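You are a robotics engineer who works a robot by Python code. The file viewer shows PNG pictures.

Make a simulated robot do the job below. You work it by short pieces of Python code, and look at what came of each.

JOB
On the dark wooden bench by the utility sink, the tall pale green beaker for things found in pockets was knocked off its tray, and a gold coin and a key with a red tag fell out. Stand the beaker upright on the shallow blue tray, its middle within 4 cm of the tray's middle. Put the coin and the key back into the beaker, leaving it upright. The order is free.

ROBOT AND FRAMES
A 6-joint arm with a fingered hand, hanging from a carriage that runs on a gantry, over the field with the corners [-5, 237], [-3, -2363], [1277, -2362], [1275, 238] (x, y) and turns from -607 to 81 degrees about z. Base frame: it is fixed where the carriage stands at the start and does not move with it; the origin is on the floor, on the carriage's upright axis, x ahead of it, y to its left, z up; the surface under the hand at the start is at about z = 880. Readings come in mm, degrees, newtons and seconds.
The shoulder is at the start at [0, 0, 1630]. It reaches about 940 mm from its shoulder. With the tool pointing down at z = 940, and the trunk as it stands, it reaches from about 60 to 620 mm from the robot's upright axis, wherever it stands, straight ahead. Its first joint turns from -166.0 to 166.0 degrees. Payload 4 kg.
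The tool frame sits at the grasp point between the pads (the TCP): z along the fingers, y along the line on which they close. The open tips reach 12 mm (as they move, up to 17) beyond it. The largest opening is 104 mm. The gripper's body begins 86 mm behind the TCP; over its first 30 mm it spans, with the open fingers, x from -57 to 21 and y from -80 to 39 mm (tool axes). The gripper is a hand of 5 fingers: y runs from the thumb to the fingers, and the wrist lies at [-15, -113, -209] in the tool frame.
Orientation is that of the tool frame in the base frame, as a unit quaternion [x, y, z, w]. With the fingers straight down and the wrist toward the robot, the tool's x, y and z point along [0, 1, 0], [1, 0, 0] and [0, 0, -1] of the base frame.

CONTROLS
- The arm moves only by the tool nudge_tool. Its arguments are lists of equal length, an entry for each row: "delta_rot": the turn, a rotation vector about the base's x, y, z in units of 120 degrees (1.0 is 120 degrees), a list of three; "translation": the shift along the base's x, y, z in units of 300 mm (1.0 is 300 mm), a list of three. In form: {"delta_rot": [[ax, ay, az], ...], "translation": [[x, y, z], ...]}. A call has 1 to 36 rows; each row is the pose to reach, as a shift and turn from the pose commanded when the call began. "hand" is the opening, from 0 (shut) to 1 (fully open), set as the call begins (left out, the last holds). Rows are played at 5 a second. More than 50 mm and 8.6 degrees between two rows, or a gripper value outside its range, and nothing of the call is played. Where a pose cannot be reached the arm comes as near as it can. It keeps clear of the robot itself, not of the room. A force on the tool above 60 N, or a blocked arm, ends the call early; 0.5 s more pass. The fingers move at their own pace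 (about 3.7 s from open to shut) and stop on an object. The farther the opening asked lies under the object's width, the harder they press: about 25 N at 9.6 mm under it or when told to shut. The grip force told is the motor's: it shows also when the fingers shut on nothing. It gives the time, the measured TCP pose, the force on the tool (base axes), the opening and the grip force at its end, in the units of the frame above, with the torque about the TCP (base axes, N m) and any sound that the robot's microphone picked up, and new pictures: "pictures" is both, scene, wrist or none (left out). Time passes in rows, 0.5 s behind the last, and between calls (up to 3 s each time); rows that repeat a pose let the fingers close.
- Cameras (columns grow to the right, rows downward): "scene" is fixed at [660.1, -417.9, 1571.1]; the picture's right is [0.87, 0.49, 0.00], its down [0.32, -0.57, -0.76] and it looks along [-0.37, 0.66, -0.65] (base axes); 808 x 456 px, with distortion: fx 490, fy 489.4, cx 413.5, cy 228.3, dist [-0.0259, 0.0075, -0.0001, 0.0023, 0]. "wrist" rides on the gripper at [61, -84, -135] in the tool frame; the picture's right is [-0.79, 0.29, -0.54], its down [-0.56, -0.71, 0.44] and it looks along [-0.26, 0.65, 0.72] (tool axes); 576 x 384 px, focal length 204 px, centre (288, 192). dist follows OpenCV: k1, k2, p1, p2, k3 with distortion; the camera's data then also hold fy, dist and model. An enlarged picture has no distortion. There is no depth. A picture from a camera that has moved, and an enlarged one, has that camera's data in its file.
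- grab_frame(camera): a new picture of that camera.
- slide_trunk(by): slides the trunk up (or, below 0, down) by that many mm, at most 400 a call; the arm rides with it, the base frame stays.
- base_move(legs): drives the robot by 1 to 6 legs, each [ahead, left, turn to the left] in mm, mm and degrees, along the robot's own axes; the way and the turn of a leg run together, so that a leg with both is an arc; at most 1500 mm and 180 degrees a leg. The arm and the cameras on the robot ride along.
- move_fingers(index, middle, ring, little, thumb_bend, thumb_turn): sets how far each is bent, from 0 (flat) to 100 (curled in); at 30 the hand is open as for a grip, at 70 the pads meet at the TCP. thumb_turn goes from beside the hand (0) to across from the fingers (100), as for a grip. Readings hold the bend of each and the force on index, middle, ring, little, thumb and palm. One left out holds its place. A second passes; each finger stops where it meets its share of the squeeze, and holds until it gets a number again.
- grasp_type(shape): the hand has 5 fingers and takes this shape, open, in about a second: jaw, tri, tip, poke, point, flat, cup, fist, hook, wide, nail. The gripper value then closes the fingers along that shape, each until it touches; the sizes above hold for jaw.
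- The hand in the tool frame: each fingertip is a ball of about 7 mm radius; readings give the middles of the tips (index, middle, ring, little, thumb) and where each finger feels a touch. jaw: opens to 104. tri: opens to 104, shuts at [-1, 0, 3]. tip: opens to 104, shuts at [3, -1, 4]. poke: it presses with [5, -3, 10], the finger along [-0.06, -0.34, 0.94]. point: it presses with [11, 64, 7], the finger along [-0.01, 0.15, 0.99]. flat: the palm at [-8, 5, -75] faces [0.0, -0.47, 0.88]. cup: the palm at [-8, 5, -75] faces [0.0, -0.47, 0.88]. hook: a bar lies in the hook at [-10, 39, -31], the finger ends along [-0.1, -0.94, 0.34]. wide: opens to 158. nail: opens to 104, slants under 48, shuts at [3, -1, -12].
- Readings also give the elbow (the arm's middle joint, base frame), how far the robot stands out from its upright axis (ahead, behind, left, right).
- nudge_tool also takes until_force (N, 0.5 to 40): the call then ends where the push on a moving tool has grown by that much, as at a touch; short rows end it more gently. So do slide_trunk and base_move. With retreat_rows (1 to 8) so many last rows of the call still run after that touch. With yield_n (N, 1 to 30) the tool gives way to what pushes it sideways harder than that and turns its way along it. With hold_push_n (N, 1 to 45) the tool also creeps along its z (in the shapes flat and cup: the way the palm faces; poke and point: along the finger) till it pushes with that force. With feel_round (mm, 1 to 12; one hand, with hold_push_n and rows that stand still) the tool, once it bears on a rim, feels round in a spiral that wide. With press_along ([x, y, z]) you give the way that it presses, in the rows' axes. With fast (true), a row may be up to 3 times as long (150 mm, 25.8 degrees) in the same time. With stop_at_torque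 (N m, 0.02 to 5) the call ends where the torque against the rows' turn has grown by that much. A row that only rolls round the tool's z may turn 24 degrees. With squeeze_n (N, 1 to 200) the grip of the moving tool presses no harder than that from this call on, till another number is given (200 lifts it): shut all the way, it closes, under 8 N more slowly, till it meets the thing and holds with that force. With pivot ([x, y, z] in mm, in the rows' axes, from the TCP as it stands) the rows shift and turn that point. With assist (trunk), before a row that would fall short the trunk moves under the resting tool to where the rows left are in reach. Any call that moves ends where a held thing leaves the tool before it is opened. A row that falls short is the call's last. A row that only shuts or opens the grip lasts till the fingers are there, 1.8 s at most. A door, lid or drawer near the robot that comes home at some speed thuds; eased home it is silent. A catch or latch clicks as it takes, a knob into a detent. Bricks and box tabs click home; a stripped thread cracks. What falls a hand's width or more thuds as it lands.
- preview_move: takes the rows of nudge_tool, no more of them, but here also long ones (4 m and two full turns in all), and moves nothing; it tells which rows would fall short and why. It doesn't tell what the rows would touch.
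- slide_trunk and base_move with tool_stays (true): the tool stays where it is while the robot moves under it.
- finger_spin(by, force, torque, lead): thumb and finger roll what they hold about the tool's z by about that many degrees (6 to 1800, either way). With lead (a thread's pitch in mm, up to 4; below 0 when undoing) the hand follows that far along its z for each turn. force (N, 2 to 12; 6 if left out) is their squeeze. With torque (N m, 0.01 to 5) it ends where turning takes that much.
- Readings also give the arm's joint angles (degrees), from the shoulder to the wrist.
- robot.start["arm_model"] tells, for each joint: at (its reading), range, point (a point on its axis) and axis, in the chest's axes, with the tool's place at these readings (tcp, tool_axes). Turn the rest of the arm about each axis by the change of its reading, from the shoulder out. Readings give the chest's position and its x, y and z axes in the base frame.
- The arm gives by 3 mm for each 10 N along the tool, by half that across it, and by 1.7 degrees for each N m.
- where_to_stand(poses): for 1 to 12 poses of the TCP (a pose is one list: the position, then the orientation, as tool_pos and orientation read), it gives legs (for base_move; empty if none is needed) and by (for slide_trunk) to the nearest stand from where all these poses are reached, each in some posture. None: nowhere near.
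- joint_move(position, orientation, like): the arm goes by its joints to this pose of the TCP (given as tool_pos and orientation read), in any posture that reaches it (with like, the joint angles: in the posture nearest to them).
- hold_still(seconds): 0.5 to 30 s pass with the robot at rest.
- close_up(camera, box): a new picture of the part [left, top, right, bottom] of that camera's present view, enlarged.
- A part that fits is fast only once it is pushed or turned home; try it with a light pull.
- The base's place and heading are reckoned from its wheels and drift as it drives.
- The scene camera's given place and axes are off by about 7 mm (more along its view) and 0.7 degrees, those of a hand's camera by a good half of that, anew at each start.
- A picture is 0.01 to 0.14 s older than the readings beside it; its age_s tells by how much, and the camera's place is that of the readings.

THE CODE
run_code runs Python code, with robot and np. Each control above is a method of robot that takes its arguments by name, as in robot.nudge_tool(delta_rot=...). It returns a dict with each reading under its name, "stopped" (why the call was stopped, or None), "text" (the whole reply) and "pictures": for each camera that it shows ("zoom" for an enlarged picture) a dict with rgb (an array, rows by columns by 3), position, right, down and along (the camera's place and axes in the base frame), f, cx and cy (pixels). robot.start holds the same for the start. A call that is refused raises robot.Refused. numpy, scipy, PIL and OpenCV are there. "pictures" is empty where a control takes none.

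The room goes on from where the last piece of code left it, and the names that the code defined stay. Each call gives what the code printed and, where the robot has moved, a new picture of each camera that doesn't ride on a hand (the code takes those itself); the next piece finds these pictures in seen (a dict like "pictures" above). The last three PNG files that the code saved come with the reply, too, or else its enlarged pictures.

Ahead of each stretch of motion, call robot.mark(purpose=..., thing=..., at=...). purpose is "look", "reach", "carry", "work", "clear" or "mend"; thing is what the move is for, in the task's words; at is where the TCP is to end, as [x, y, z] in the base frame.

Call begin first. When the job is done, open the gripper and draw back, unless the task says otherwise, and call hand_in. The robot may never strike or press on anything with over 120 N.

Request:
begin()

```text
The code runs in /workdir/runs/start0.
time_s: 0.0
tool_pos: [287.9, 384.5, 980.5]
orientation: [0.707, 0.707, 0.0, 0.0]
wrist_force: [-0.1, 0.3, -0.3]
moment: [0.01, -0.01, 0.0]
grip_width: 103.5
gripper_force: 0.0
shape: jaw
bend: [30.0, 30.0, 30.0, 30.0, 30.0, 98.0]
finger forces: [0.0, 0.0, 0.0, 0.0, 0.1, 0.0]
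fingertips: [[11.2, 57.8, 2.8], [-10.0, 58.3, 3.5], [-31.1, 58.4, -0.2], [-54.4, 55.2, -17.6], [-0.2, -59.0, 1.9]]
joint angles: [-74.4, 14.6, 0.0, 65.5, 62.8, -49.4, 14.8]
elbow: [35.0, 124.4, 1278.0]
trunk travel left (down, up): [-580.0, 18.0]
robot x, y, heading: [3.4, 2.2, 0.2]
stands out: [364.0, 94.0, 462.0, 94.0]
chest position: [1.4, 1.0, 1629.8]
chest axes: [[1.0, 0.0, 0.0], [0.0, 1.0, 0.0], [0.0, 0.0, 1.0]]
at 0 s; pictures: scene
```

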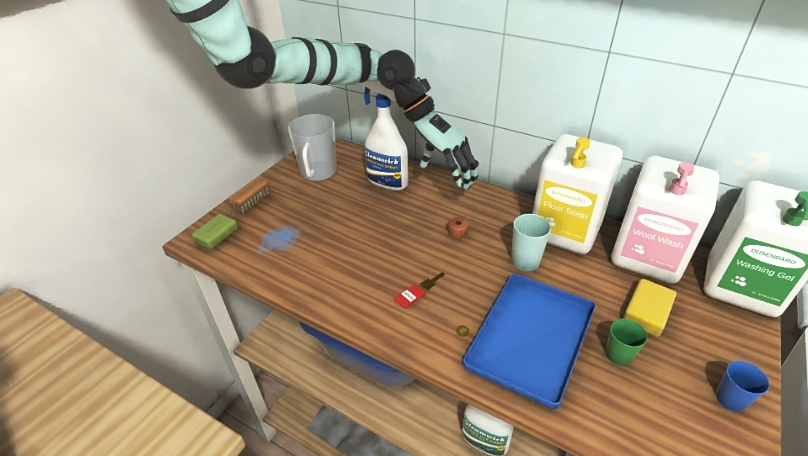

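```python
from PIL import Image
import cv2
s=robot.start
print(s.keys())
for k,v in s.items():
    if k not in('pictures','text'): print(k,v)
p=s['pictures']['scene']
print({k:v for k,v in p.items() if k!='rgb'})
z1=robot.close_up(camera='scene',box=[470,190,610,290])
Image.fromarray(z1['pictures']['zoom']['rgb']).save('z1.png')
print({k:v for k,v in z1['pictures']['zoom'].items() if k!='rgb'})
z2=robot.close_up(camera='scene',box=[370,255,500,350])
Image.fromarray(z2['pictures']['zoom']['rgb']).save('z2.png')
w=robot.grab_frame(camera='wrist')
Image.fromarray(w['pictures']['wrist']['rgb']).save('w.png')
print({k:v for k,v in w['pictures']['wrist'].items() if k!='rgb'})
```

```text
dict_keys(['stopped', 'text', 'time_s', 'tool_pos', 'orientation', 'wrist_force', 'moment', 'grip_width', 'gripper_force', 'shape', 'bend', 'finger forces', 'fingertips', 'joint angles', 'elbow', 'trunk travel left (down, up)', 'robot x, y, heading', 'stands out', 'chest position', 'chest axes', 'pictures', 'arm_model'])
stopped None
time_s 0.0
tool_pos [287.9, 384.5, 980.5]
orientation [0.707, 0.707, 0.0, 0.0]
wrist_force [-0.1, 0.3, -0.3]
moment [0.01, -0.01, 0.0]
grip_width 103.5
gripper_force 0.0
shape jaw
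bend [30.0, 30.0, 30.0, 30.0, 30.0, 98.0]
finger forces [0.0, 0.0, 0.0, 0.0, 0.1, 0.0]
fingertips [[11.2, 57.8, 2.8], [-10.0, 58.3, 3.5], [-31.1, 58.4, -0.2], [-54.4, 55.2, -17.6], [-0.2, -59.0, 1.9]]
joint angles [-74.4, 14.6, 0.0, 65.5, 62.8, -49.4, 14.8]
elbow [35.0, 124.4, 1278.0]
trunk travel left (down, up) [-580.0, 18.0]
robot x, y, heading [3.4, 2.2, 0.2]
stands out [364.0, 94.0, 462.0, 94.0]
chest position [1.4, 1.0, 1629.8]
chest axes [[1.0, 0.0, 0.0], [0.0, 1.0, 0.0], [0.0, 0.0, 1.0]]
arm_model {'at': [-74.39, 14.6, 0.0, 65.48, 62.84, -49.36, 14.78], 'range': [[-164.0, 164.0], [-66.0, 124.0], [0.0, 0.0], [2.0, 147.0], [-84.0, 84.0], [-115.0, 115.0], [-172.0, 172.0]], 'point': [[0.0, 0.0, 102.8], [0.0, 0.0, 0.0], [7.6, 27.4, -109.1], [35.3, 126.2, -354.3], [98.7, 353.3, -433.6], [175.1, 368.4, -439.8], [217.2, 368.5, -495.7]], 'axis': [[0.0, 0.0, -1.0], [0.9631, -0.269, 0.0], [0.0, 0.0, 0.0], [0.9631, -0.269, 0.0], [-0.0464, -0.166, -0.985], [0.2039, -0.9669, 0.1533], [0.6017, 0.0002, -0.7987]], 'slides': [False, False, False, False, False, False, False], 'tcp': [288.6, 383.5, -649.0], 'tool_axes': [[-0.0001, 1.0, 0.0002], [1.0, 0.0001, -0.0002], [-0.0002, 0.0002, -1.0]]}
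{'position': array([ 660.1, -417.9, 1571.1]), 'right': array([0.8725, 0.4885, 0.    ]), 'down': array([ 0.3183, -0.5685, -0.7586]), 'along': array([-0.3706,  0.6619, -0.6516]), 'f': 490.0, 'cx': 413.5, 'cy': 228.3, 'fy': 489.4, 'dist': array([-0.0259,  0.0075, -0.0001,  0.0023,  0.    ]), 'model': 'radial', 'age_s': 0.032}
{'position': array([ 660.1, -417.9, 1571.1]), 'right': array([0.8725, 0.4885, 0.    ]), 'down': array([ 0.3183, -0.5685, -0.7586]), 'along': array([-0.3706,  0.6619, -0.6516]), 'f': 2223.8, 'cx': -170.7, 'cy': 174.2, 'age_s': 0.032}
{'position': array([ 203.6,  444.2, 1117.1]), 'right': array([ 0.2902, -0.7894,  0.5409]), 'down': array([-0.7064, -0.558 , -0.4356]), 'along': array([ 0.6457, -0.2557, -0.7196]), 'f': 204.0, 'cx': 288.0, 'cy': 192.0, 'age_s': 0.051}
at 0 s; pictures: z1.png, z2.png, w.png
```

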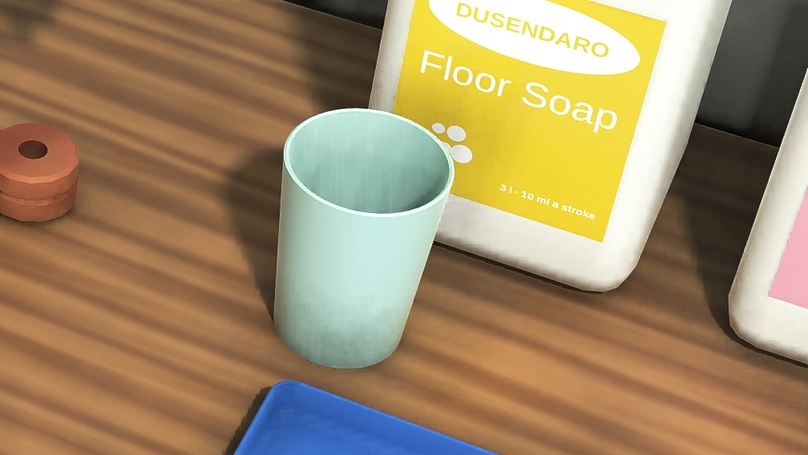

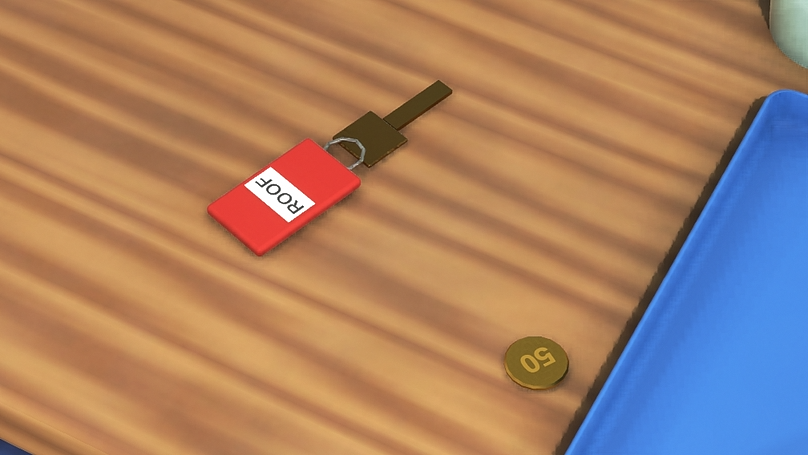

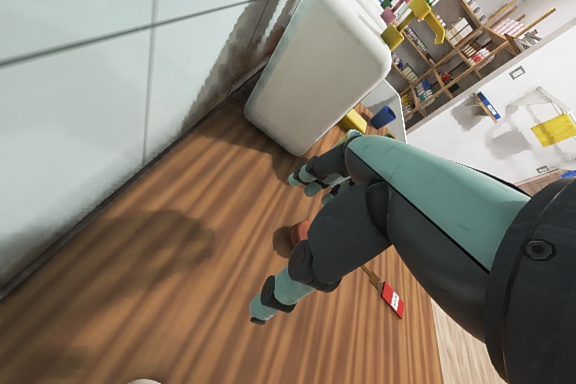

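```python
from scipy.spatial.transform import Rotation as Rot
np.set_printoptions(precision=2,suppress=True,linewidth=150)
def ray(p,u,v):
    if 'dist' in p and p.get('dist') is not None:
        K=np.array([[p['f'],0,p['cx']],[0,p.get('fy',p['f']),p['cy']],[0,0,1]])
        x,y=cv2.undistortPoints(np.array([[[u,v]]],float),K,np.array(p['dist']))[0,0]
    else:
        x=(u-p['cx'])/p['f'];y=(v-p['cy'])/p['f']
    d=p['right']*x+p['down']*y+p['along']
    return np.array(p['position'],float),d/np.linalg.norm(d)
def onz(p,u,v,z):
    o,d=ray(p,u,v);return o+d*(z-o[2])/d[2]
def proj(p,P):
    P=np.atleast_2d(P)-p['position']
    x=P@p['right']/(P@p['along']);y=P@p['down']/(P@p['along'])
    if 'dist' in p and p.get('dist') is not None:
        k1,k2,p1,p2,k3=p['dist'];r2=x*x+y*y;k=1+k1*r2+k2*r2*r2
        x,y=x*k+2*p1*x*y+p2*(r2+2*x*x),y*k+p1*(r2+2*y*y)+2*p2*x*y
    return np.c_[x*p['f']+p['cx'],y*p.get('fy',p['f'])+p['cy']]
def tri(rays):
    A=np.zeros((3,3));b=np.zeros(3)
    for o,d in rays:
        M=np.eye(3)-np.outer(d,d);A+=M;b+=M@o
    P=np.linalg.solve(A,b)
    return P,[np.linalg.norm(np.cross(P-o,d)) for o,d in rays]
def zoom(cam,box,name):
    p=robot.close_up(camera=cam,box=box)['pictures']['zoom']
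    Image.fromarray(p['rgb']).save(name);return p
Z1=z1['pictures']['zoom'];Z2=z2['pictures']['zoom'];W0=w['pictures']['wrist'];S0=s['pictures']['scene']
for n,uv in dict(coin=(536,361),coinL=(504,361),coinR=(568,361),t1=(207,208),t2=(259,253),t3=(361,180),t4=(309,137),keytip=(446,86),kh1=(371,111),kh2=(407,139),kh3=(369,166)).items():
    print(n,onz(Z2,*uv,883))
Z3=zoom('scene',[440,260,620,420],'z3.png')
WZ=zoom('wrist',[340,250,436,330],'wz.png')
WZ2=zoom('wrist',[240,200,336,280],'wz2.png')
print(Z3['rgb'].shape,WZ['rgb'].shape)
```

```text
coin [475.96  84.99 883.  ]
coinL [465.82  79.32 883.  ]
coinR [486.1   90.67 883.  ]
t1 [334.11  89.28 883.  ]
t2 [362.9   79.67 883.  ]
t3 [379.27 131.08 883.  ]
t4 [350.42 141.08 883.  ]
keytip [385.45 193.03 883.  ]
kh1 [365.32 165.72 883.  ]
kh2 [385.01 159.21 883.  ]
kh3 [378.56 139.09 883.  ]
(455, 808, 3) (384, 576, 3)
at 0 s; pictures: z3.png, wz.png, wz2.png
```

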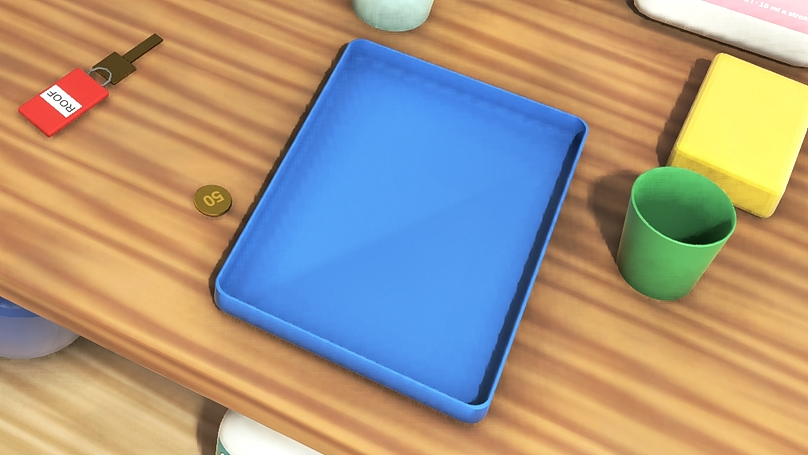

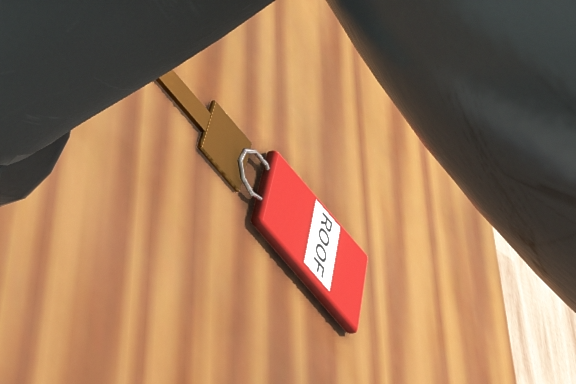

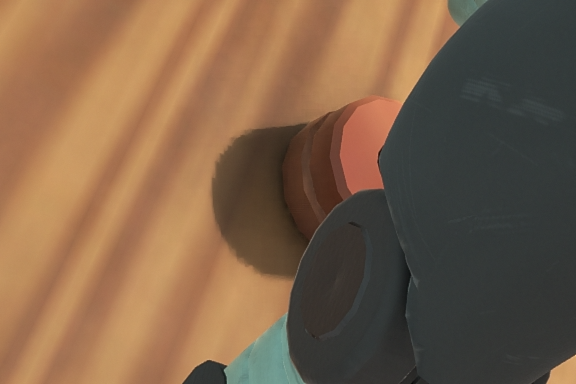

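```python
for a,b in [((207,208),(357,331)),((259,253),(367,256)),((361,180),(274,151)),((309,137),(256,220))]:
    print(tri([ray(Z2,*a),ray(WZ,*b)]), onz(WZ,*b,885),onz(Z2,*a,885))
# tray
for uv in [(352,37),(591,119),(485,412),(212,287)]:
    print('tray',onz(Z3,*uv,900))
print(onz(Z3,478,423,880),onz(Z3,218,309,880))
from scipy.optimize import least_squares
rim=[(284,152),(300,122),(355,108),(420,123),(454,172),(432,204),(378,216),(315,198)]
bot=[(275,325),(292,354),(340,368),(385,357),(398,342)]
def circ(P):
    r=least_squares(lambda c:np.linalg.norm(P[:,:2]-c[:2],axis=1)-c[2],[*P[:,:2].mean(0),30]);return r.x,r.fun
print('bot',circ(np.array([onz(Z1,*u,880) for u in bot])))
for h in (980,990,1000,1010):
    print(h,circ(np.array([onz(Z1,*u,h) for u in rim])))
for n,uv in dict(soapFR=(620,290),soapFL=(440,248),wool=(745,345),plug=(35,222)).items(): print(n,onz(Z1,*uv,880))
for n,uv in dict(benchFL=(164,247),benchF=(560,440),back=(480,182),backL=(338,140),spray=(388,190),jug=(318,180),green=(620,364),blue=(733,410)).items(): print(n,onz(S0,*uv,880))
A=zoom('scene',[500,200,580,280],'a.png')
B=zoom('scene',[430,305,510,355],'b.png')
C=zoom('scene',[350,30,530,200],'c.png')
```

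```text
(array([331.5 ,  88.88, 882.51]), [np.float64(2.4609873945223013), np.float64(2.4609873945222596)]) [328.11  91.19 885.  ] [335.06  87.81 885.  ]
(array([360.1 ,  79.35, 882.11]), [np.float64(2.5886197266128304), np.float64(2.588619726612865)]) [356.    82.43 885.  ] [363.76  78.22 885.  ]
(array([376.53, 130.4 , 882.2 ]), [np.float64(2.756243547401718), np.float64(2.7562435474017355)]) [372.04 132.91 885.  ] [380.09 129.49 885.  ]
(array([347.68, 140.59, 882.26]), [np.float64(2.6318585027797567), np.float64(2.6318585027797483)]) [343.74 142.84 885.  ] [351.32 139.45 885.  ]
tray [505.48 241.08 900.  ]
tray [663.2  246.81 900.  ]
tray [663.07  17.19 900.  ]
tray [506.11  16.73 900.  ]
[661.74  22.08 880.  ] [510.75  17.98 880.  ]
bot (array([512.16, 304.16,  27.28]), array([-0.62,  1.14, -0.65, -0.36,  0.48]))
980 (array([512.9 , 298.57,  34.56]), array([-0.24,  0.01, -0.53,  0.84, -0.2 , -0.44,  0.06,  0.51]))
990 (array([515.39, 286.45,  33.97]), array([-0.23,  0.01, -0.53,  0.83, -0.19, -0.44,  0.06,  0.5 ]))
1000 (array([517.88, 274.33,  33.39]), array([-0.23,  0.01, -0.52,  0.81, -0.19, -0.43,  0.06,  0.49]))
1010 (array([520.37, 262.21,  32.8 ]), array([-0.22,  0.01, -0.51,  0.8 , -0.19, -0.42,  0.06,  0.48]))
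soapFR [616.3  388.09 880.  ]
soapFL [537.12 375.74 880.  ]
wool [672.87 379.83 880.  ]
plug [367.22 301.1  880.  ]
benchFL [-159.07  -23.31  880.  ]
benchF [680.9  -22.78 880.  ]
back [323.57 514.11 880.  ]
backL [-96.21 507.96 880.  ]
spray [145.5  376.78 880.  ]
jug [-26.21 328.43 880.  ]
green [729.62 150.8  880.  ]
blue [897.76 150.43 880.  ]
at 0 s; pictures: a.png, b.png, c.png
```

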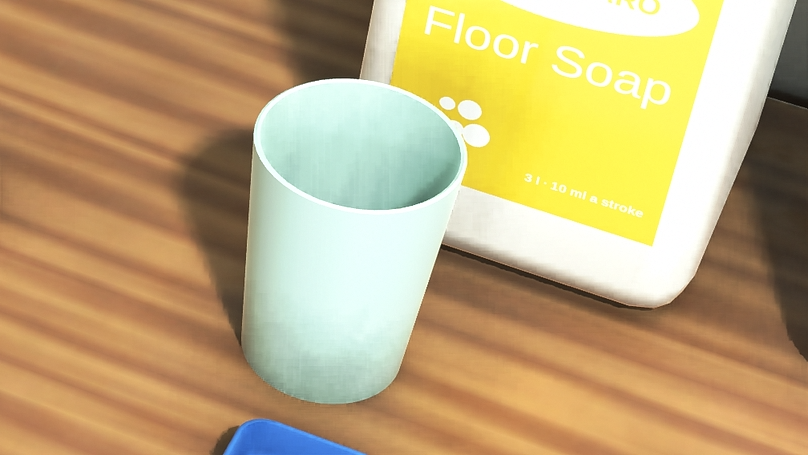

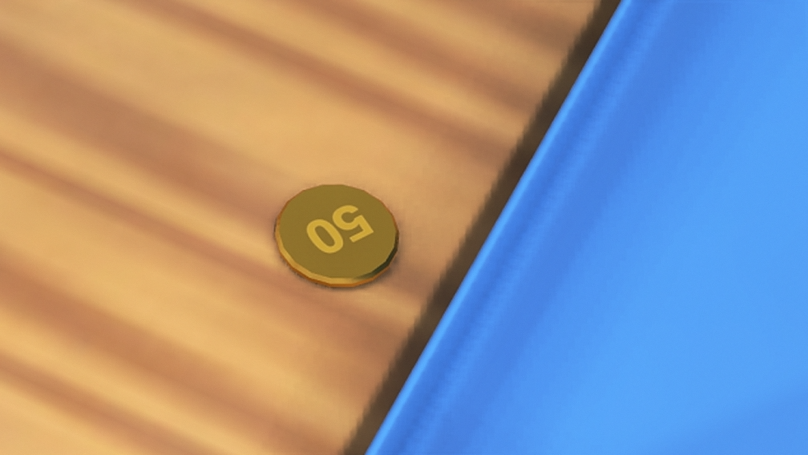

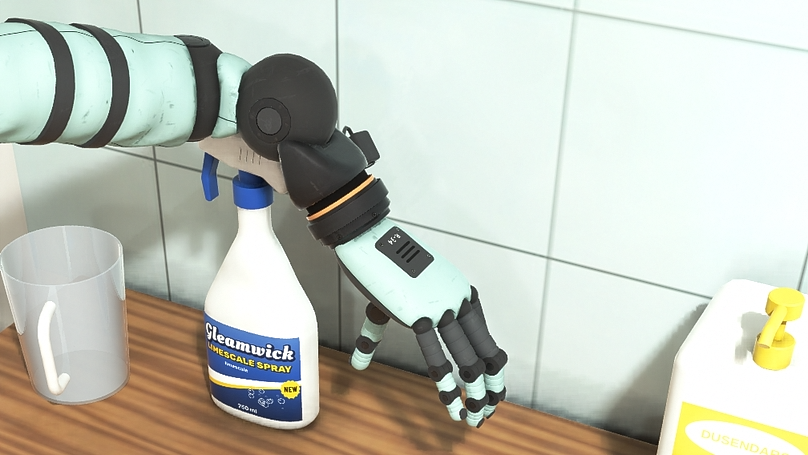

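```python
AM=s['arm_model']
q0=np.array(AM['at']);AP=np.array(AM['point']);AX=np.array(AM['axis']);RNG=np.array(AM['range'])
def fk(q,chest=np.array([1.4,1.0,1629.8]),Rc=np.eye(3)):
    R=np.eye(3);t=np.zeros(3);pts=[]
    for i in range(7):
        pts.append(Rc@(R@AP[i]+t)+chest)
        if i==2: continue
        Ri=Rot.from_rotvec(AX[i]/np.linalg.norm(AX[i])*np.radians(q[i]-q0[i])).as_matrix()
        t=R@(AP[i]-Ri@AP[i])+t;R=R@Ri
    return Rc@(R@np.array(AM['tcp'])+t)+chest,Rc@R@np.array(AM['tool_axes']).T,np.array(pts)
IDX=[0,1,3,4,5,6]
def ik(P,R,qi=None,chest=np.array([1.4,1.0,1629.8]),Rc=np.eye(3)):
    qi=q0 if qi is None else np.array(qi)
    def f(x):
        q=np.zeros(7);q[IDX]=x;p,r,_=fk(q,chest,Rc)
        return np.r_[p-P,Rot.from_matrix(r@R.T).as_rotvec()*300]
    r=least_squares(f,np.clip(qi[IDX],RNG[IDX,0]+.01,RNG[IDX,1]-.01),bounds=(RNG[IDX,0],RNG[IDX,1]))
    q=np.zeros(7);q[IDX]=r.x;return q,np.linalg.norm(r.fun)
RD=np.array([[0,1,0],[1,0,0],[0,0,-1.]]).T
def Rz(a): return Rot.from_euler('z',a,degrees=True).as_matrix()
def ori(yaw,tilt=0,pitch=0): return Rz(yaw)@RD@Rot.from_euler('y',-tilt,degrees=True).as_matrix()@Rot.from_euler('x',pitch,degrees=True).as_matrix()
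print(ori(0,65))
for n,P,R in [('bk',[511,304,950],ori(0)),('bk',[511,304,950],ori(20)),('bk',[511,304,950],ori(30)),('bk',[511,304,1020],ori(20)),('tray',[584,130,953],ori(0)),('tray',[584,130,953],ori(12)),('key',[355,105,890],ori(-18)),
   ('coin',[476,85,885],ori(90)),('coin',[476,85,885],ori(60)),('coin',[476,85,885],ori(0)),('coin',[476,85,885],ori(-45)),('coin',[476,85,885],ori(-60)),('coin',[476,85,885],ori(-90)),('drop',[584,130,1000],ori(0,65)),('drop',[584,130,1000],ori(30,65)),('drop',[584,130,1000],ori(60,65))]:
    print(n,*ik(np.array(P),R))
def pose(r): return np.array(r['tool_pos'],float),Rot.from_quat(r['orientation']).as_matrix()
def overlay(p,r,name,extra=None):
    P,R=pose(r);im=p['rgb'].copy()
    for t in r['fingertips']:
        X=P+R@np.array(t);uv=proj(p,X)[0];rad=7*p['f']/((X-p['position'])@p['along'])
        cv2.circle(im,tuple(int(round(a)) for a in uv),int(round(abs(rad))),(255,0,0),1)
    if extra is not None:
        for uv in proj(p,extra): cv2.circle(im,tuple(int(round(a)) for a in uv),1,(255,0,255),-1)
    Image.fromarray(im).save(name)
C=zoom('scene',[400,130,510,200],'c.png');overlay(C,s,'c2.png')
D=zoom('wrist',[220,150,380,340],'d.png');overlay(D,s,'d.png')
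```

```text
[[ 0.    1.    0.  ]
 [ 0.42  0.   -0.91]
 [-0.91  0.   -0.42]]
bk [-40.29  28.8    0.    37.85  27.81 -33.45  17.88] 2.795067301348109e-12
bk [-33.03  23.75   0.    47.06   9.44 -34.15   5.14] 1.8561915214444108e-13
bk [-28.99  23.7    0.    47.21  -0.72 -33.9   -0.4 ] 2.4191092604965277e-13
bk [-33.52  19.21   0.    67.13  12.51 -49.43   1.31] 1.4456441452011794e-12
tray [-15.46  24.5    0.    46.39  11.21 -34.37   6.07] 2.596534914734598e-13
tray [-10.66  24.29   0.    46.82  -0.97 -34.1   -0.53] 2.1380912226763993e-13
key [-37.76  -5.97   0.    73.31  38.74 -37.33  23.61] 2.634714941874382e-13
coin [  9.23  38.33   0.     7.3  -45.37 -37.61 -67.51] 37.808050310170486
coin [  9.49  30.95   0.    17.17 -39.23 -26.98 -44.57] 4.228959826684194e-12
coin [-12.65   7.95   0.    57.48   8.66 -28.82   5.96] 2.0476514465645444e-13
coin [-29.38  23.95   0.    30.21  44.06 -33.54  42.57] 2.119812667370614e-13
coin [-30.26  35.42   0.     8.19  45.04 -33.12  61.08] 9.810856644918333
coin [-29.12  39.89   0.     4.55  47.45 -47.7   83.17] 45.77348427101625
drop [-39.47  41.89   0.     9.95  65.11 -14.69 -29.95] 89.39118633375058
drop [-37.44  34.55   0.    13.68  50.94   4.6  -39.84] 16.680830302477027
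drop [-20.44  10.76   0.    55.25  10.08   3.89 -69.99] 7.820132790497689e-13
at 0 s; pictures: c.png, c2.png, d.png
```

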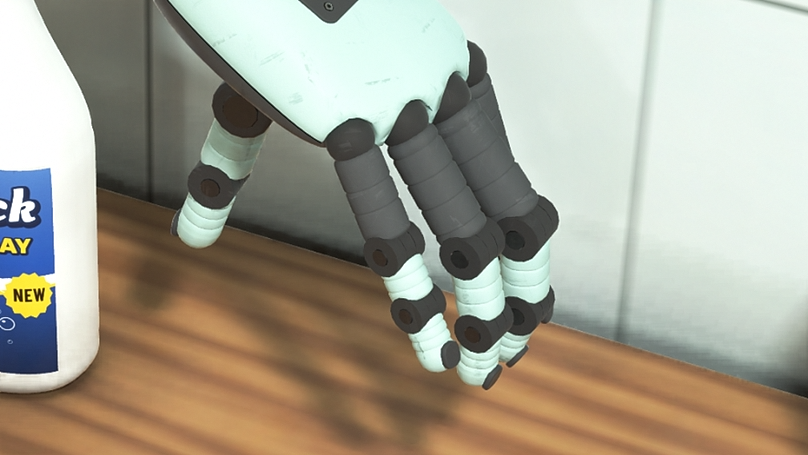

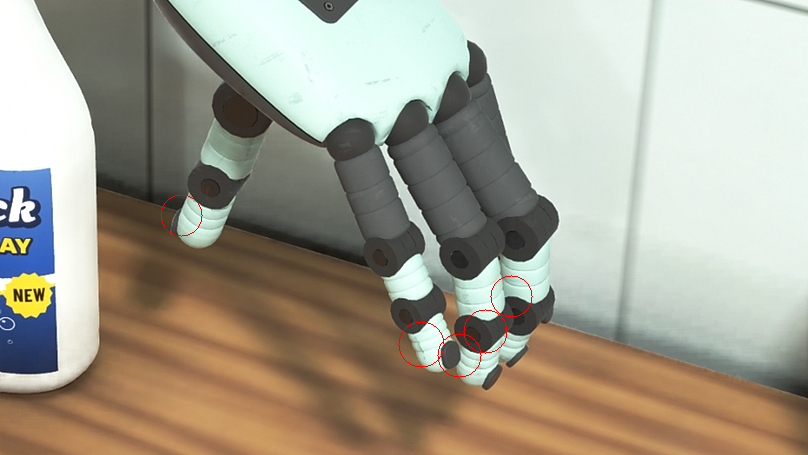

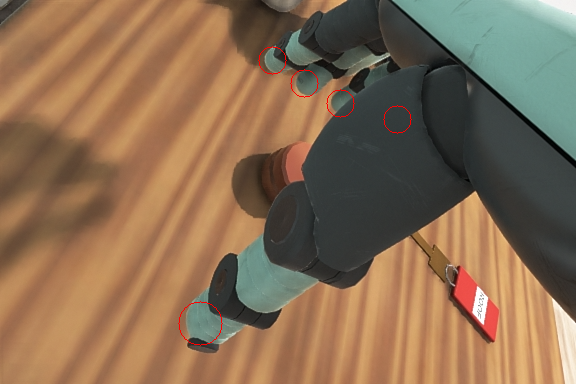

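```python
from scipy.interpolate import PchipInterpolator
last=s
def mkrows(wps,step=32,astep=6.5,frm=None,ease=True):
    P0,R0=pose(last) if frm is None else frm
    X=[np.zeros(6)]
    for P,R in wps: X.append(np.r_[np.array(P,float)-P0,np.degrees(Rot.from_matrix(R@R0.T).as_rotvec())])
    X=np.array(X)
    L=lambda X:np.r_[0,np.cumsum(np.maximum(np.linalg.norm(np.diff(X[:,:3],axis=0),axis=1)/step,np.linalg.norm(np.diff(X[:,3:],axis=0),axis=1)/astep)+1e-9)]
    t=L(X);D=PchipInterpolator(t,X)(np.linspace(0,t[-1],600));l=L(D)
    n=max(1,int(np.ceil(l[-1]+(1.6 if ease else 0))))
    wt=np.ones(n)
    if ease and n>=3:
        wt[0]=.5;wt[-1]=.3
        if n>=4: wt[-2]=.65
    u=np.cumsum(wt)/wt.sum()*l[-1]
    Y=np.array([np.interp(u,l,D[:,i]) for i in range(6)]).T
    return dict(translation=(Y[:,:3]/300).tolist(),delta_rot=(Y[:,3:]/120).tolist())
def show(r):
    print({k:r.get(k) for k in('stopped','time_s','tool_pos','orientation','wrist_force','moment','grip_width','gripper_force','finger forces','bend','fingertips','joint angles')})
    for k in r:
        if k not in s: print('  ',k,r[k])
def go(wps,step=32,astep=6.5,frm=None,ease=True,**kw):
    global last
    last=robot.nudge_tool(**mkrows(wps,step,astep,frm,ease),**kw);show(last);return last
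wp=[([380,335,1015],ori(0)),([503,311,1012],ori(0))]
print(robot.preview_move(**mkrows(wp))['text'])
robot.mark(purpose='reach',thing='tall pale green beaker',at=[503,311,950])
r1=go(wp,pictures='both')
W1=r1['pictures']['wrist'];Image.fromarray(W1['rgb']).save('w.png')
WZ1=zoom('wrist',[190,140,400,360],'wz.png')
SZ1=zoom('scene',[450,165,630,280],'sz.png')
```

```text
every row is in reach
fingertips at the last pose, as now bent (base frame): [[562.0, 321.0, 1009.0], [563.0, 300.0, 1008.0], [563.0, 279.0, 1012.0], [559.0, 255.0, 1030.0], [445.0, 310.0, 1010.0]]
{'stopped': None, 'time_s': 2.5, 'tool_pos': [503.3, 308.1, 1013.1], 'orientation': [0.707, 0.707, -0.001, -0.001], 'wrist_force': [0.3, 0.2, 0.1], 'moment': [0.0, -0.01, 0.01], 'grip_width': 103.5, 'gripper_force': 0.0, 'finger forces': [0.0, 0.1, 0.0, 0.1, 0.1, 0.0], 'bend': [30.0, 30.0, 30.0, 30.0, 30.0, 98.0], 'fingertips': [[11.2, 57.8, 2.8], [-10.0, 58.3, 3.5], [-31.1, 58.4, -0.2], [-54.4, 55.2, -17.6], [-0.2, -59.0, 1.9]], 'joint angles': [-42.4, 23.8, 0.0, 58.5, 36.5, -47.1, 7.7]}
   joints allow a turn about the tool's z of [30.0, -80.0]
at 2 s; pictures: scene, w.png, wz.png, sz.png
```

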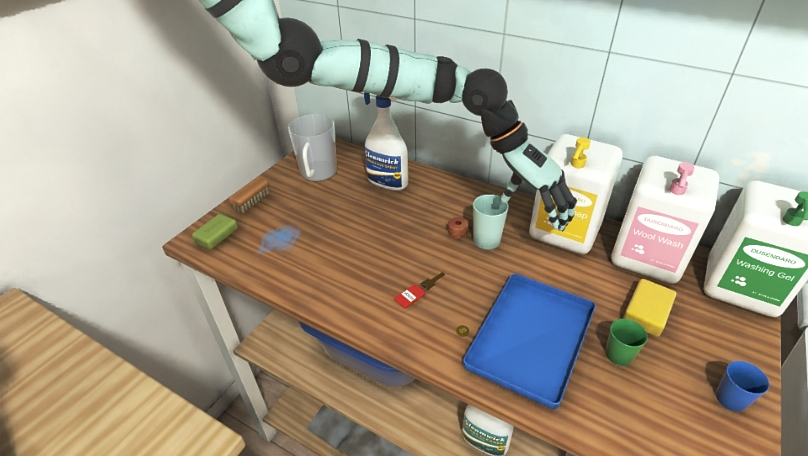

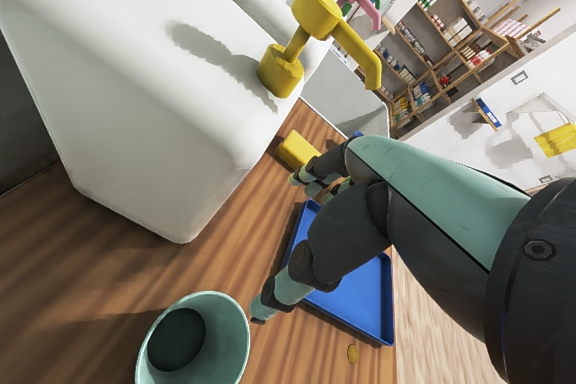

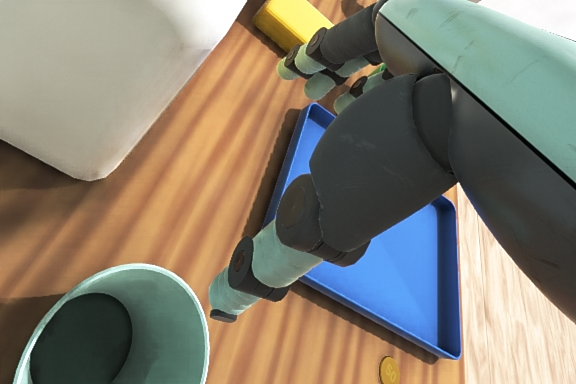

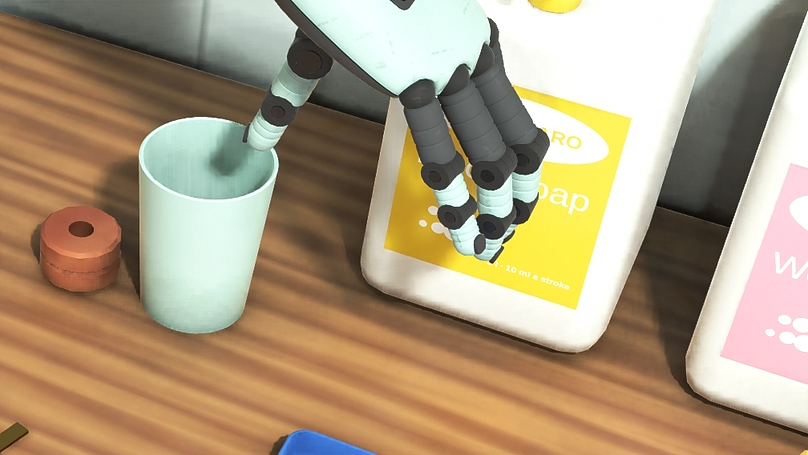

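```python
SZ2=zoom('scene',[440,185,540,255],'sz.png')
WZ2=zoom('wrist',[120,280,270,384],'wz.png')
WZ3=zoom('wrist',[315,320,411,384],'wz3.png')
rim=[(139,153),(155,128),(198,117),(240,123),(278,163),(258,190),(213,201),(163,187)]
bot=[(141,303),(165,327),(195,333),(225,329),(241,315)]
print('bot',circ(np.array([onz(SZ1,*u,880) for u in bot])))
for h in (970,975,980):
    print(h,circ(np.array([onz(SZ1,*u,h) for u in rim])))
wr=[(12,382),(30,338),(70,292),(135,263),(185,282),(208,330),(206,380)]
for h in (970,975,980):
    print('w',h,circ(np.array([onz(WZ1,*u,h) for u in wr])))
print('plug',circ(np.array([onz(SZ1,*u,880) for u in [(42,272),(58,288),(80,292),(103,288),(118,275)]])))
for h in (900,905,910):print(onz(SZ1,81,229,h))
```

```text
bot (array([419.96, 325.28,  27.95]), array([-0.07,  0.32, -0.52,  0.38, -0.12]))
970 (array([416.98, 330.8 ,  34.67]), array([ 0.11,  0.01, -0.56,  0.46,  0.32, -0.66,  0.26,  0.07]))
975 (array([419.01, 324.58,  34.38]), array([ 0.11,  0.01, -0.56,  0.46,  0.32, -0.66,  0.26,  0.07]))
980 (array([421.03, 318.35,  34.09]), array([ 0.11,  0.01, -0.55,  0.45,  0.32, -0.65,  0.25,  0.07]))
w 970 (array([416.89, 322.17,  36.08]), array([ 0.19,  0.07, -0.47,  0.25,  0.1 , -0.07, -0.06]))
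w 975 (array([416.98, 323.53,  35.08]), array([ 0.18,  0.07, -0.46,  0.24,  0.1 , -0.07, -0.06]))
w 980 (array([417.08, 324.89,  34.07]), array([ 0.18,  0.06, -0.45,  0.23,  0.1 , -0.07, -0.06]))
plug (array([356.49, 319.36,  21.45]), array([-0.25,  0.55, -0.28, -0.2 ,  0.18]))
[352.98 325.98 900.  ]
[355.27 320.43 905.  ]
[357.56 314.89 910.  ]
at 2 s; pictures: sz.png, wz.png, wz3.png
```

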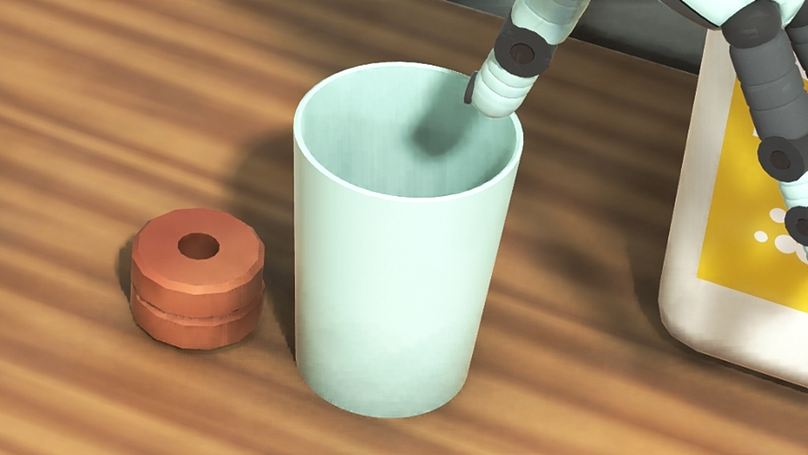

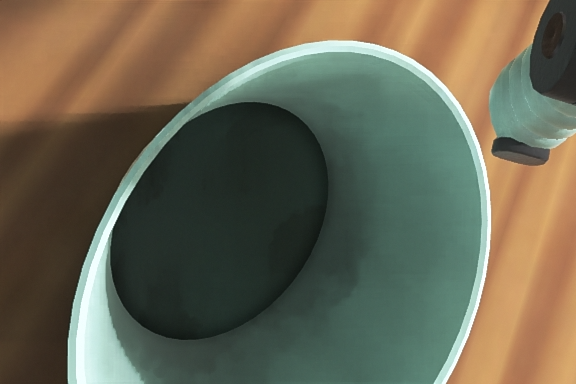

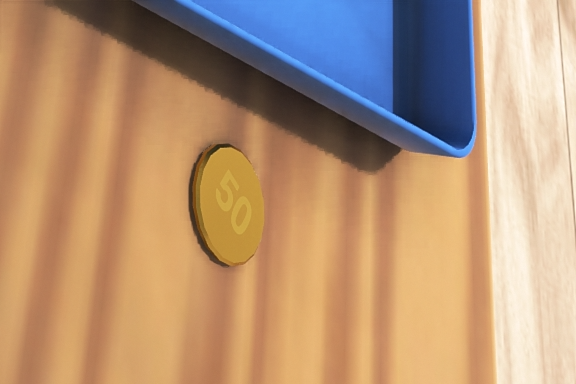

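```python
cmd=(np.array([503.5,309.7,1012.5]),ori(0))
def go(wps,step=32,astep=6.5,frm=None,ease=True,**kw):
    global last,cmd
    last=robot.nudge_tool(**mkrows(wps,step,astep,cmd if frm is None else frm,ease),**kw);show(last)
    cmd=(np.array(wps[-1][0],float),wps[-1][1]) if not last['stopped'] and 'hold_push_n' not in kw else pose(last)
    return last
robot.mark(purpose='reach',thing='tall pale green beaker',at=[415,330,952])
r2=go([([445,324,1010],ori(0)),([415,330,995],ori(0))],pictures='both')
W2=r2['pictures']['wrist'];Image.fromarray(W2['rgb']).save('w.png')
WZ4=zoom('wrist',[190,150,400,350],'wz.png')
SZ3=zoom('scene',[430,160,570,260],'sz.png');overlay(SZ3,r2,'sz.png')
```

```text
{'stopped': None, 'time_s': 4.0, 'tool_pos': [413.8, 330.3, 993.9], 'orientation': [0.707, 0.707, 0.0, 0.0], 'wrist_force': [0.0, -0.5, 0.6], 'moment': [-0.02, -0.01, 0.01], 'grip_width': 103.5, 'gripper_force': 0.0, 'finger forces': [0.0, 0.1, 0.1, 0.0, 0.0, 0.0], 'bend': [30.0, 30.0, 30.0, 30.0, 30.0, 98.0], 'fingertips': [[11.2, 57.8, 2.8], [-10.0, 58.3, 3.5], [-31.1, 58.4, -0.2], [-54.4, 55.2, -17.6], [-0.2, -59.0, 1.9]], 'joint angles': [-53.8, 16.1, 0.0, 66.4, 46.8, -48.2, 9.1]}
   joints allow a turn about the tool's z of [40.0, -110.0]
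at 4 s; pictures: scene, w.png, wz.png, sz.png
```

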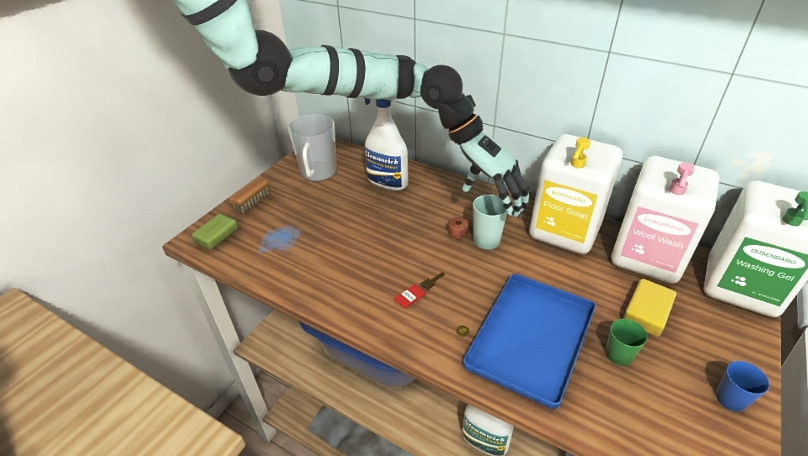

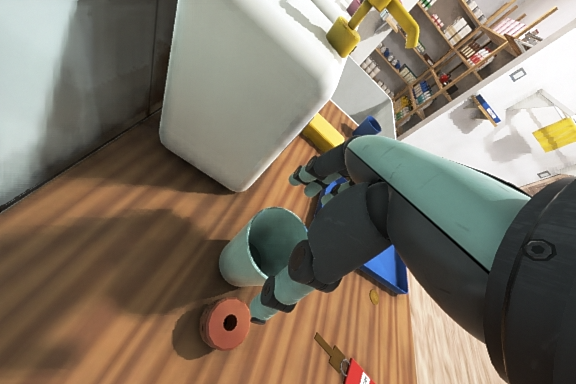

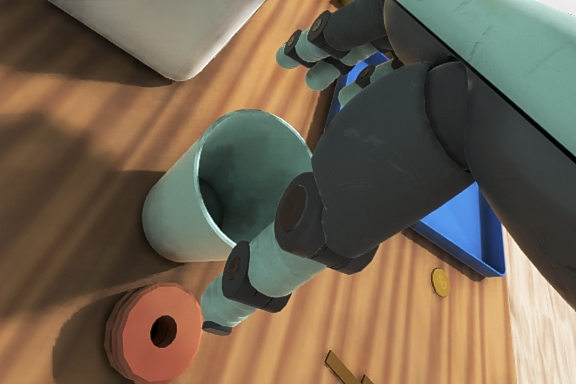

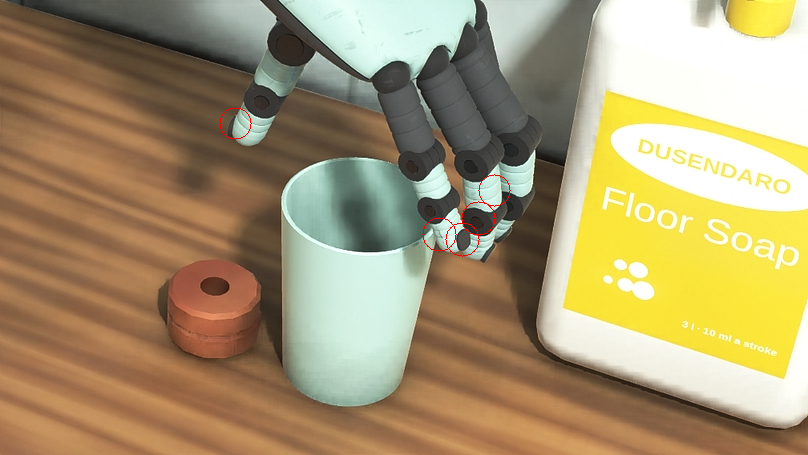

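```python
wr=[(232,246),(207,215),(196,170),(207,130),(245,109),(285,122),(310,151)]
for h in (975,980): print('w',h,circ(np.array([onz(WZ4,*u,h) for u in wr])))
WZ5=zoom('wrist',[300,270,420,384],'wz5.png')
r3=go([([414,330,955],ori(0))],step=20,hand=0.9,pictures='none')
def stay(n,**kw):
    global last
    last=robot.nudge_tool(translation=[[0,0,0]]*n,delta_rot=[[0,0,0]]*n,**kw);show(last);return last
if not r3['stopped'] and np.linalg.norm(r3['wrist_force'])<2:
    r4=stay(1,hand=0.4,squeeze_n=10,pictures='both')
    Image.fromarray(r4['pictures']['wrist']['rgb']).save('w.png')
SZ4=zoom('scene',[430,160,570,260],'sz.png')
```

```text
w 975 (array([416.56, 322.75,  34.12]), array([ 0.49, -0.39, -0.44,  0.39,  0.21, -0.18, -0.07]))
w 980 (array([413.78, 324.97,  33.01]), array([ 0.47, -0.37, -0.42,  0.37,  0.2 , -0.18, -0.07]))
{'stopped': None, 'time_s': 5.3, 'tool_pos': [414.0, 330.2, 954.4], 'orientation': [0.707, 0.707, 0.0, 0.0], 'wrist_force': [-0.1, -0.5, 0.4], 'moment': [0.01, 0.02, 0.0], 'grip_width': 94.4, 'gripper_force': 0.1, 'finger forces': [0.1, 0.1, 0.1, 0.0, 0.0, 0.1], 'bend': [33.0, 34.0, 34.0, 37.0, 35.0, 98.0], 'fingertips': [[9.6, 53.7, 3.8], [-10.0, 54.0, 4.3], [-30.8, 54.4, -0.3], [-52.7, 48.2, -15.1], [0.4, -54.3, 2.6]], 'joint angles': [-53.0, 17.6, 0.0, 56.6, 40.3, -42.1, 17.0]}
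   joints allow a turn about the tool's z of [30.0, -90.0]
{'stopped': None, 'time_s': 7.2, 'tool_pos': [413.9, 330.1, 954.3], 'orientation': [0.707, 0.707, 0.0, 0.0], 'wrist_force': [0.8, -0.2, 0.4], 'moment': [-0.01, 0.05, 0.06], 'grip_width': 54.5, 'gripper_force': 9.8, 'finger forces': [3.2, 5.2, 1.4, 0.1, 9.6, 0.1], 'bend': [49.0, 48.0, 52.0, 53.0, 49.0, 100.0], 'fingertips': [[9.1, 33.7, 3.8], [-10.1, 35.9, 4.3], [-29.0, 31.3, -1.2], [-48.4, 30.3, -12.6], [0.7, -35.9, 2.1]], 'joint angles': [-53.0, 17.6, 0.0, 56.6, 40.3, -42.1, 17.0]}
   mean force [0.03, 0.03, -0.21]
   touch [[5.2, 31.1, 3.9], [-9.7, 30.8, 3.3], [-23.0, 27.3, 0.2], None, [-0.4, -30.8, 3.7]]
   joints allow a turn about the tool's z of [30.0, -90.0]
at 7 s; pictures: scene, wz5.png, w.png, sz.png
```

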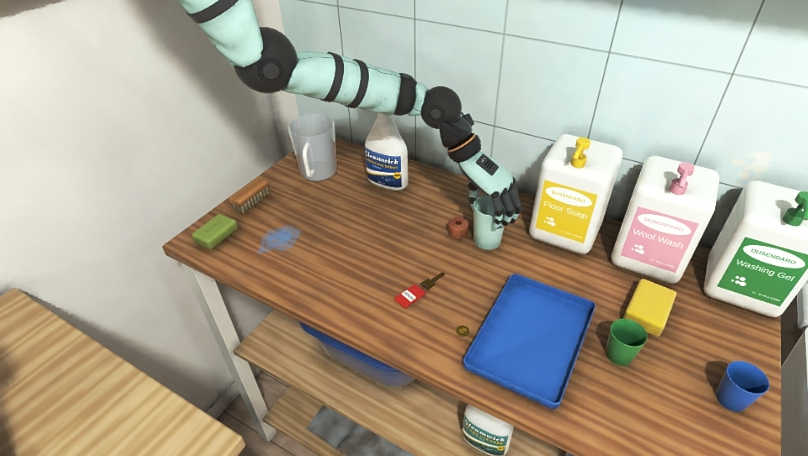

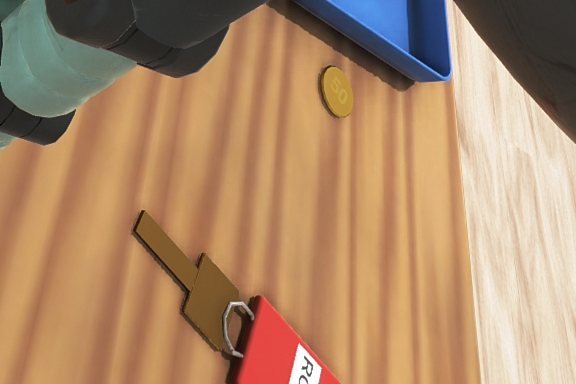

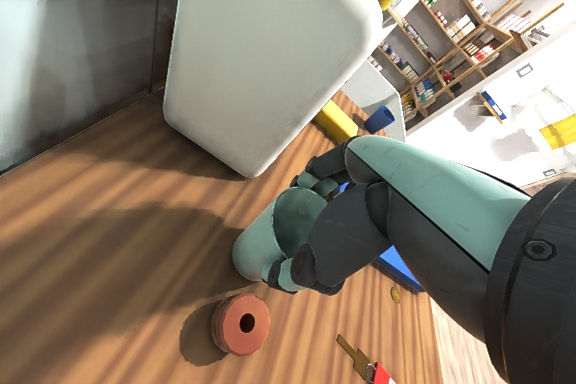

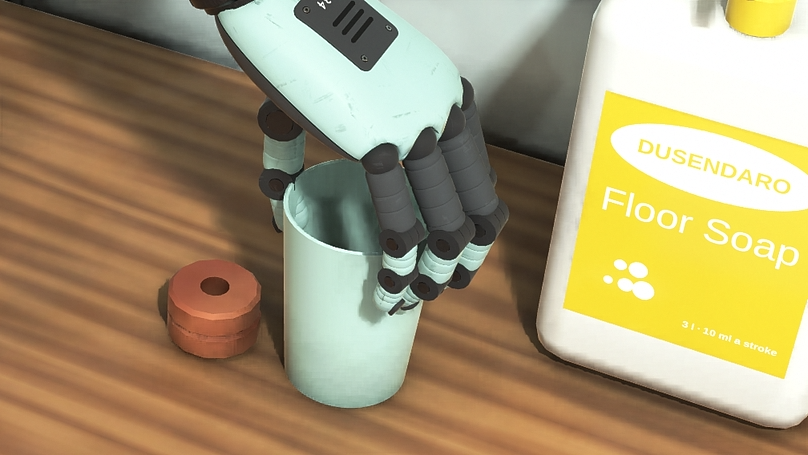

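```python
robot.mark(purpose='carry',thing='tall pale green beaker',at=[578,136,958])
r5=go([([420,322,990],ori(0)),([490,235,1008],ori(0)),([568,148,995],ori(0)),([578,136,968],ori(0))],pictures='both')
Image.fromarray(r5['pictures']['wrist']['rgb']).save('w.png')
SZ5=zoom('scene',[430,250,640,415],'sz.png')
```

```text
{'stopped': None, 'time_s': 10.1, 'tool_pos': [578.8, 138.0, 968.2], 'orientation': [0.707, 0.707, -0.001, -0.001], 'wrist_force': [0.6, 0.5, -0.7], 'moment': [-0.02, 0.01, 0.04], 'grip_width': 54.0, 'gripper_force': 9.6, 'finger forces': [2.9, 5.3, 1.7, 0.0, 9.7, 0.0], 'bend': [49.0, 48.0, 52.0, 53.0, 50.0, 100.0], 'fingertips': [[9.1, 33.7, 3.8], [-10.1, 35.9, 4.3], [-29.0, 31.3, -1.2], [-48.4, 30.3, -12.6], [-0.6, -34.8, 2.5]], 'joint angles': [-16.7, 22.6, 0.0, 52.5, 12.7, -38.6, 5.5]}
   touch [[4.9, 30.8, 4.0], [-9.6, 31.0, 4.2], [-25.2, 28.1, -0.4], None, [-1.1, -29.6, 3.0]]
   joints allow a turn about the tool's z of [30.0, -50.0]
at 10 s; pictures: scene, w.png, sz.png
```

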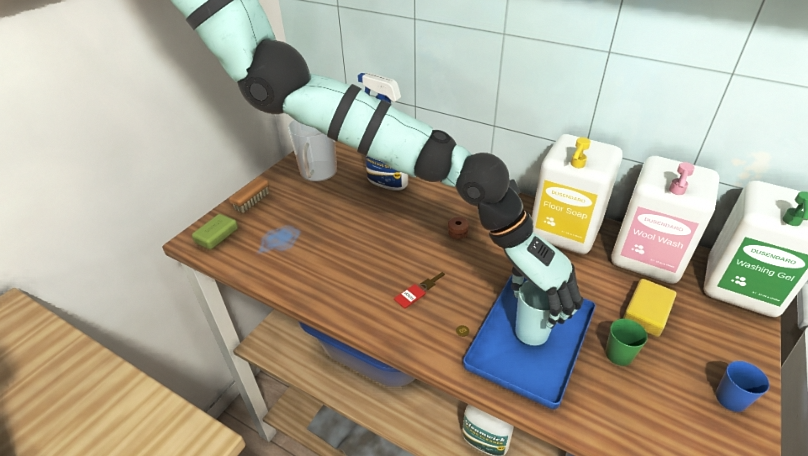

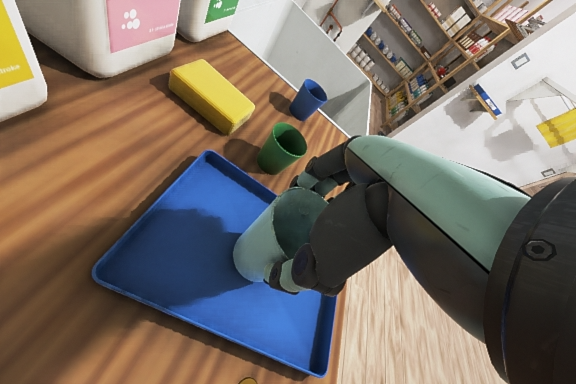

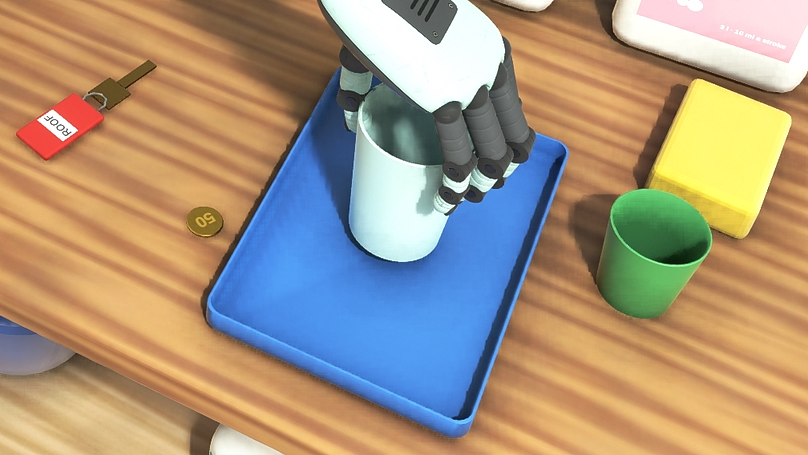

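```python
r6=go([([578,136,952],ori(0))],step=2.5,ease=False,until_force=2,pictures='both')
SZ6=zoom('scene',[430,250,640,415],'sz.png')
```

```text
{'stopped': "stopped in row 6: the force on the tool changed by as much as was asked; the commanded pose now lies on the row's line, as far along as the tool got", 'time_s': 11.8, 'tool_pos': [578.2, 135.4, 958.8], 'orientation': [0.707, 0.707, 0.0, 0.0], 'wrist_force': [0.4, 0.1, 0.4], 'moment': [-0.01, 0.0, 0.02], 'grip_width': 54.3, 'gripper_force': 9.4, 'finger forces': [3.2, 5.3, 1.8, 0.0, 9.8, 0.1], 'bend': [49.0, 48.0, 52.0, 53.0, 51.0, 100.0], 'fingertips': [[8.7, 34.6, 4.2], [-10.1, 35.9, 4.3], [-29.0, 31.3, -1.2], [-48.4, 30.3, -12.6], [-0.9, -35.4, 3.5]], 'joint angles': [-16.6, 23.5, 0.0, 49.0, 12.3, -36.1, 6.1]}
   touch [[4.8, 30.8, 4.0], [-10.1, 30.5, 4.2], [-23.5, 26.6, -0.6], None, [0.2, -30.0, 3.0]]
   joints allow a turn about the tool's z of [30.0, -40.0]
   stopped in row 6 the force on the tool changed by as much as was asked; the commanded pose now lies on the row's line, as far along as the tool got
at 12 s; pictures: scene, sz.png
```

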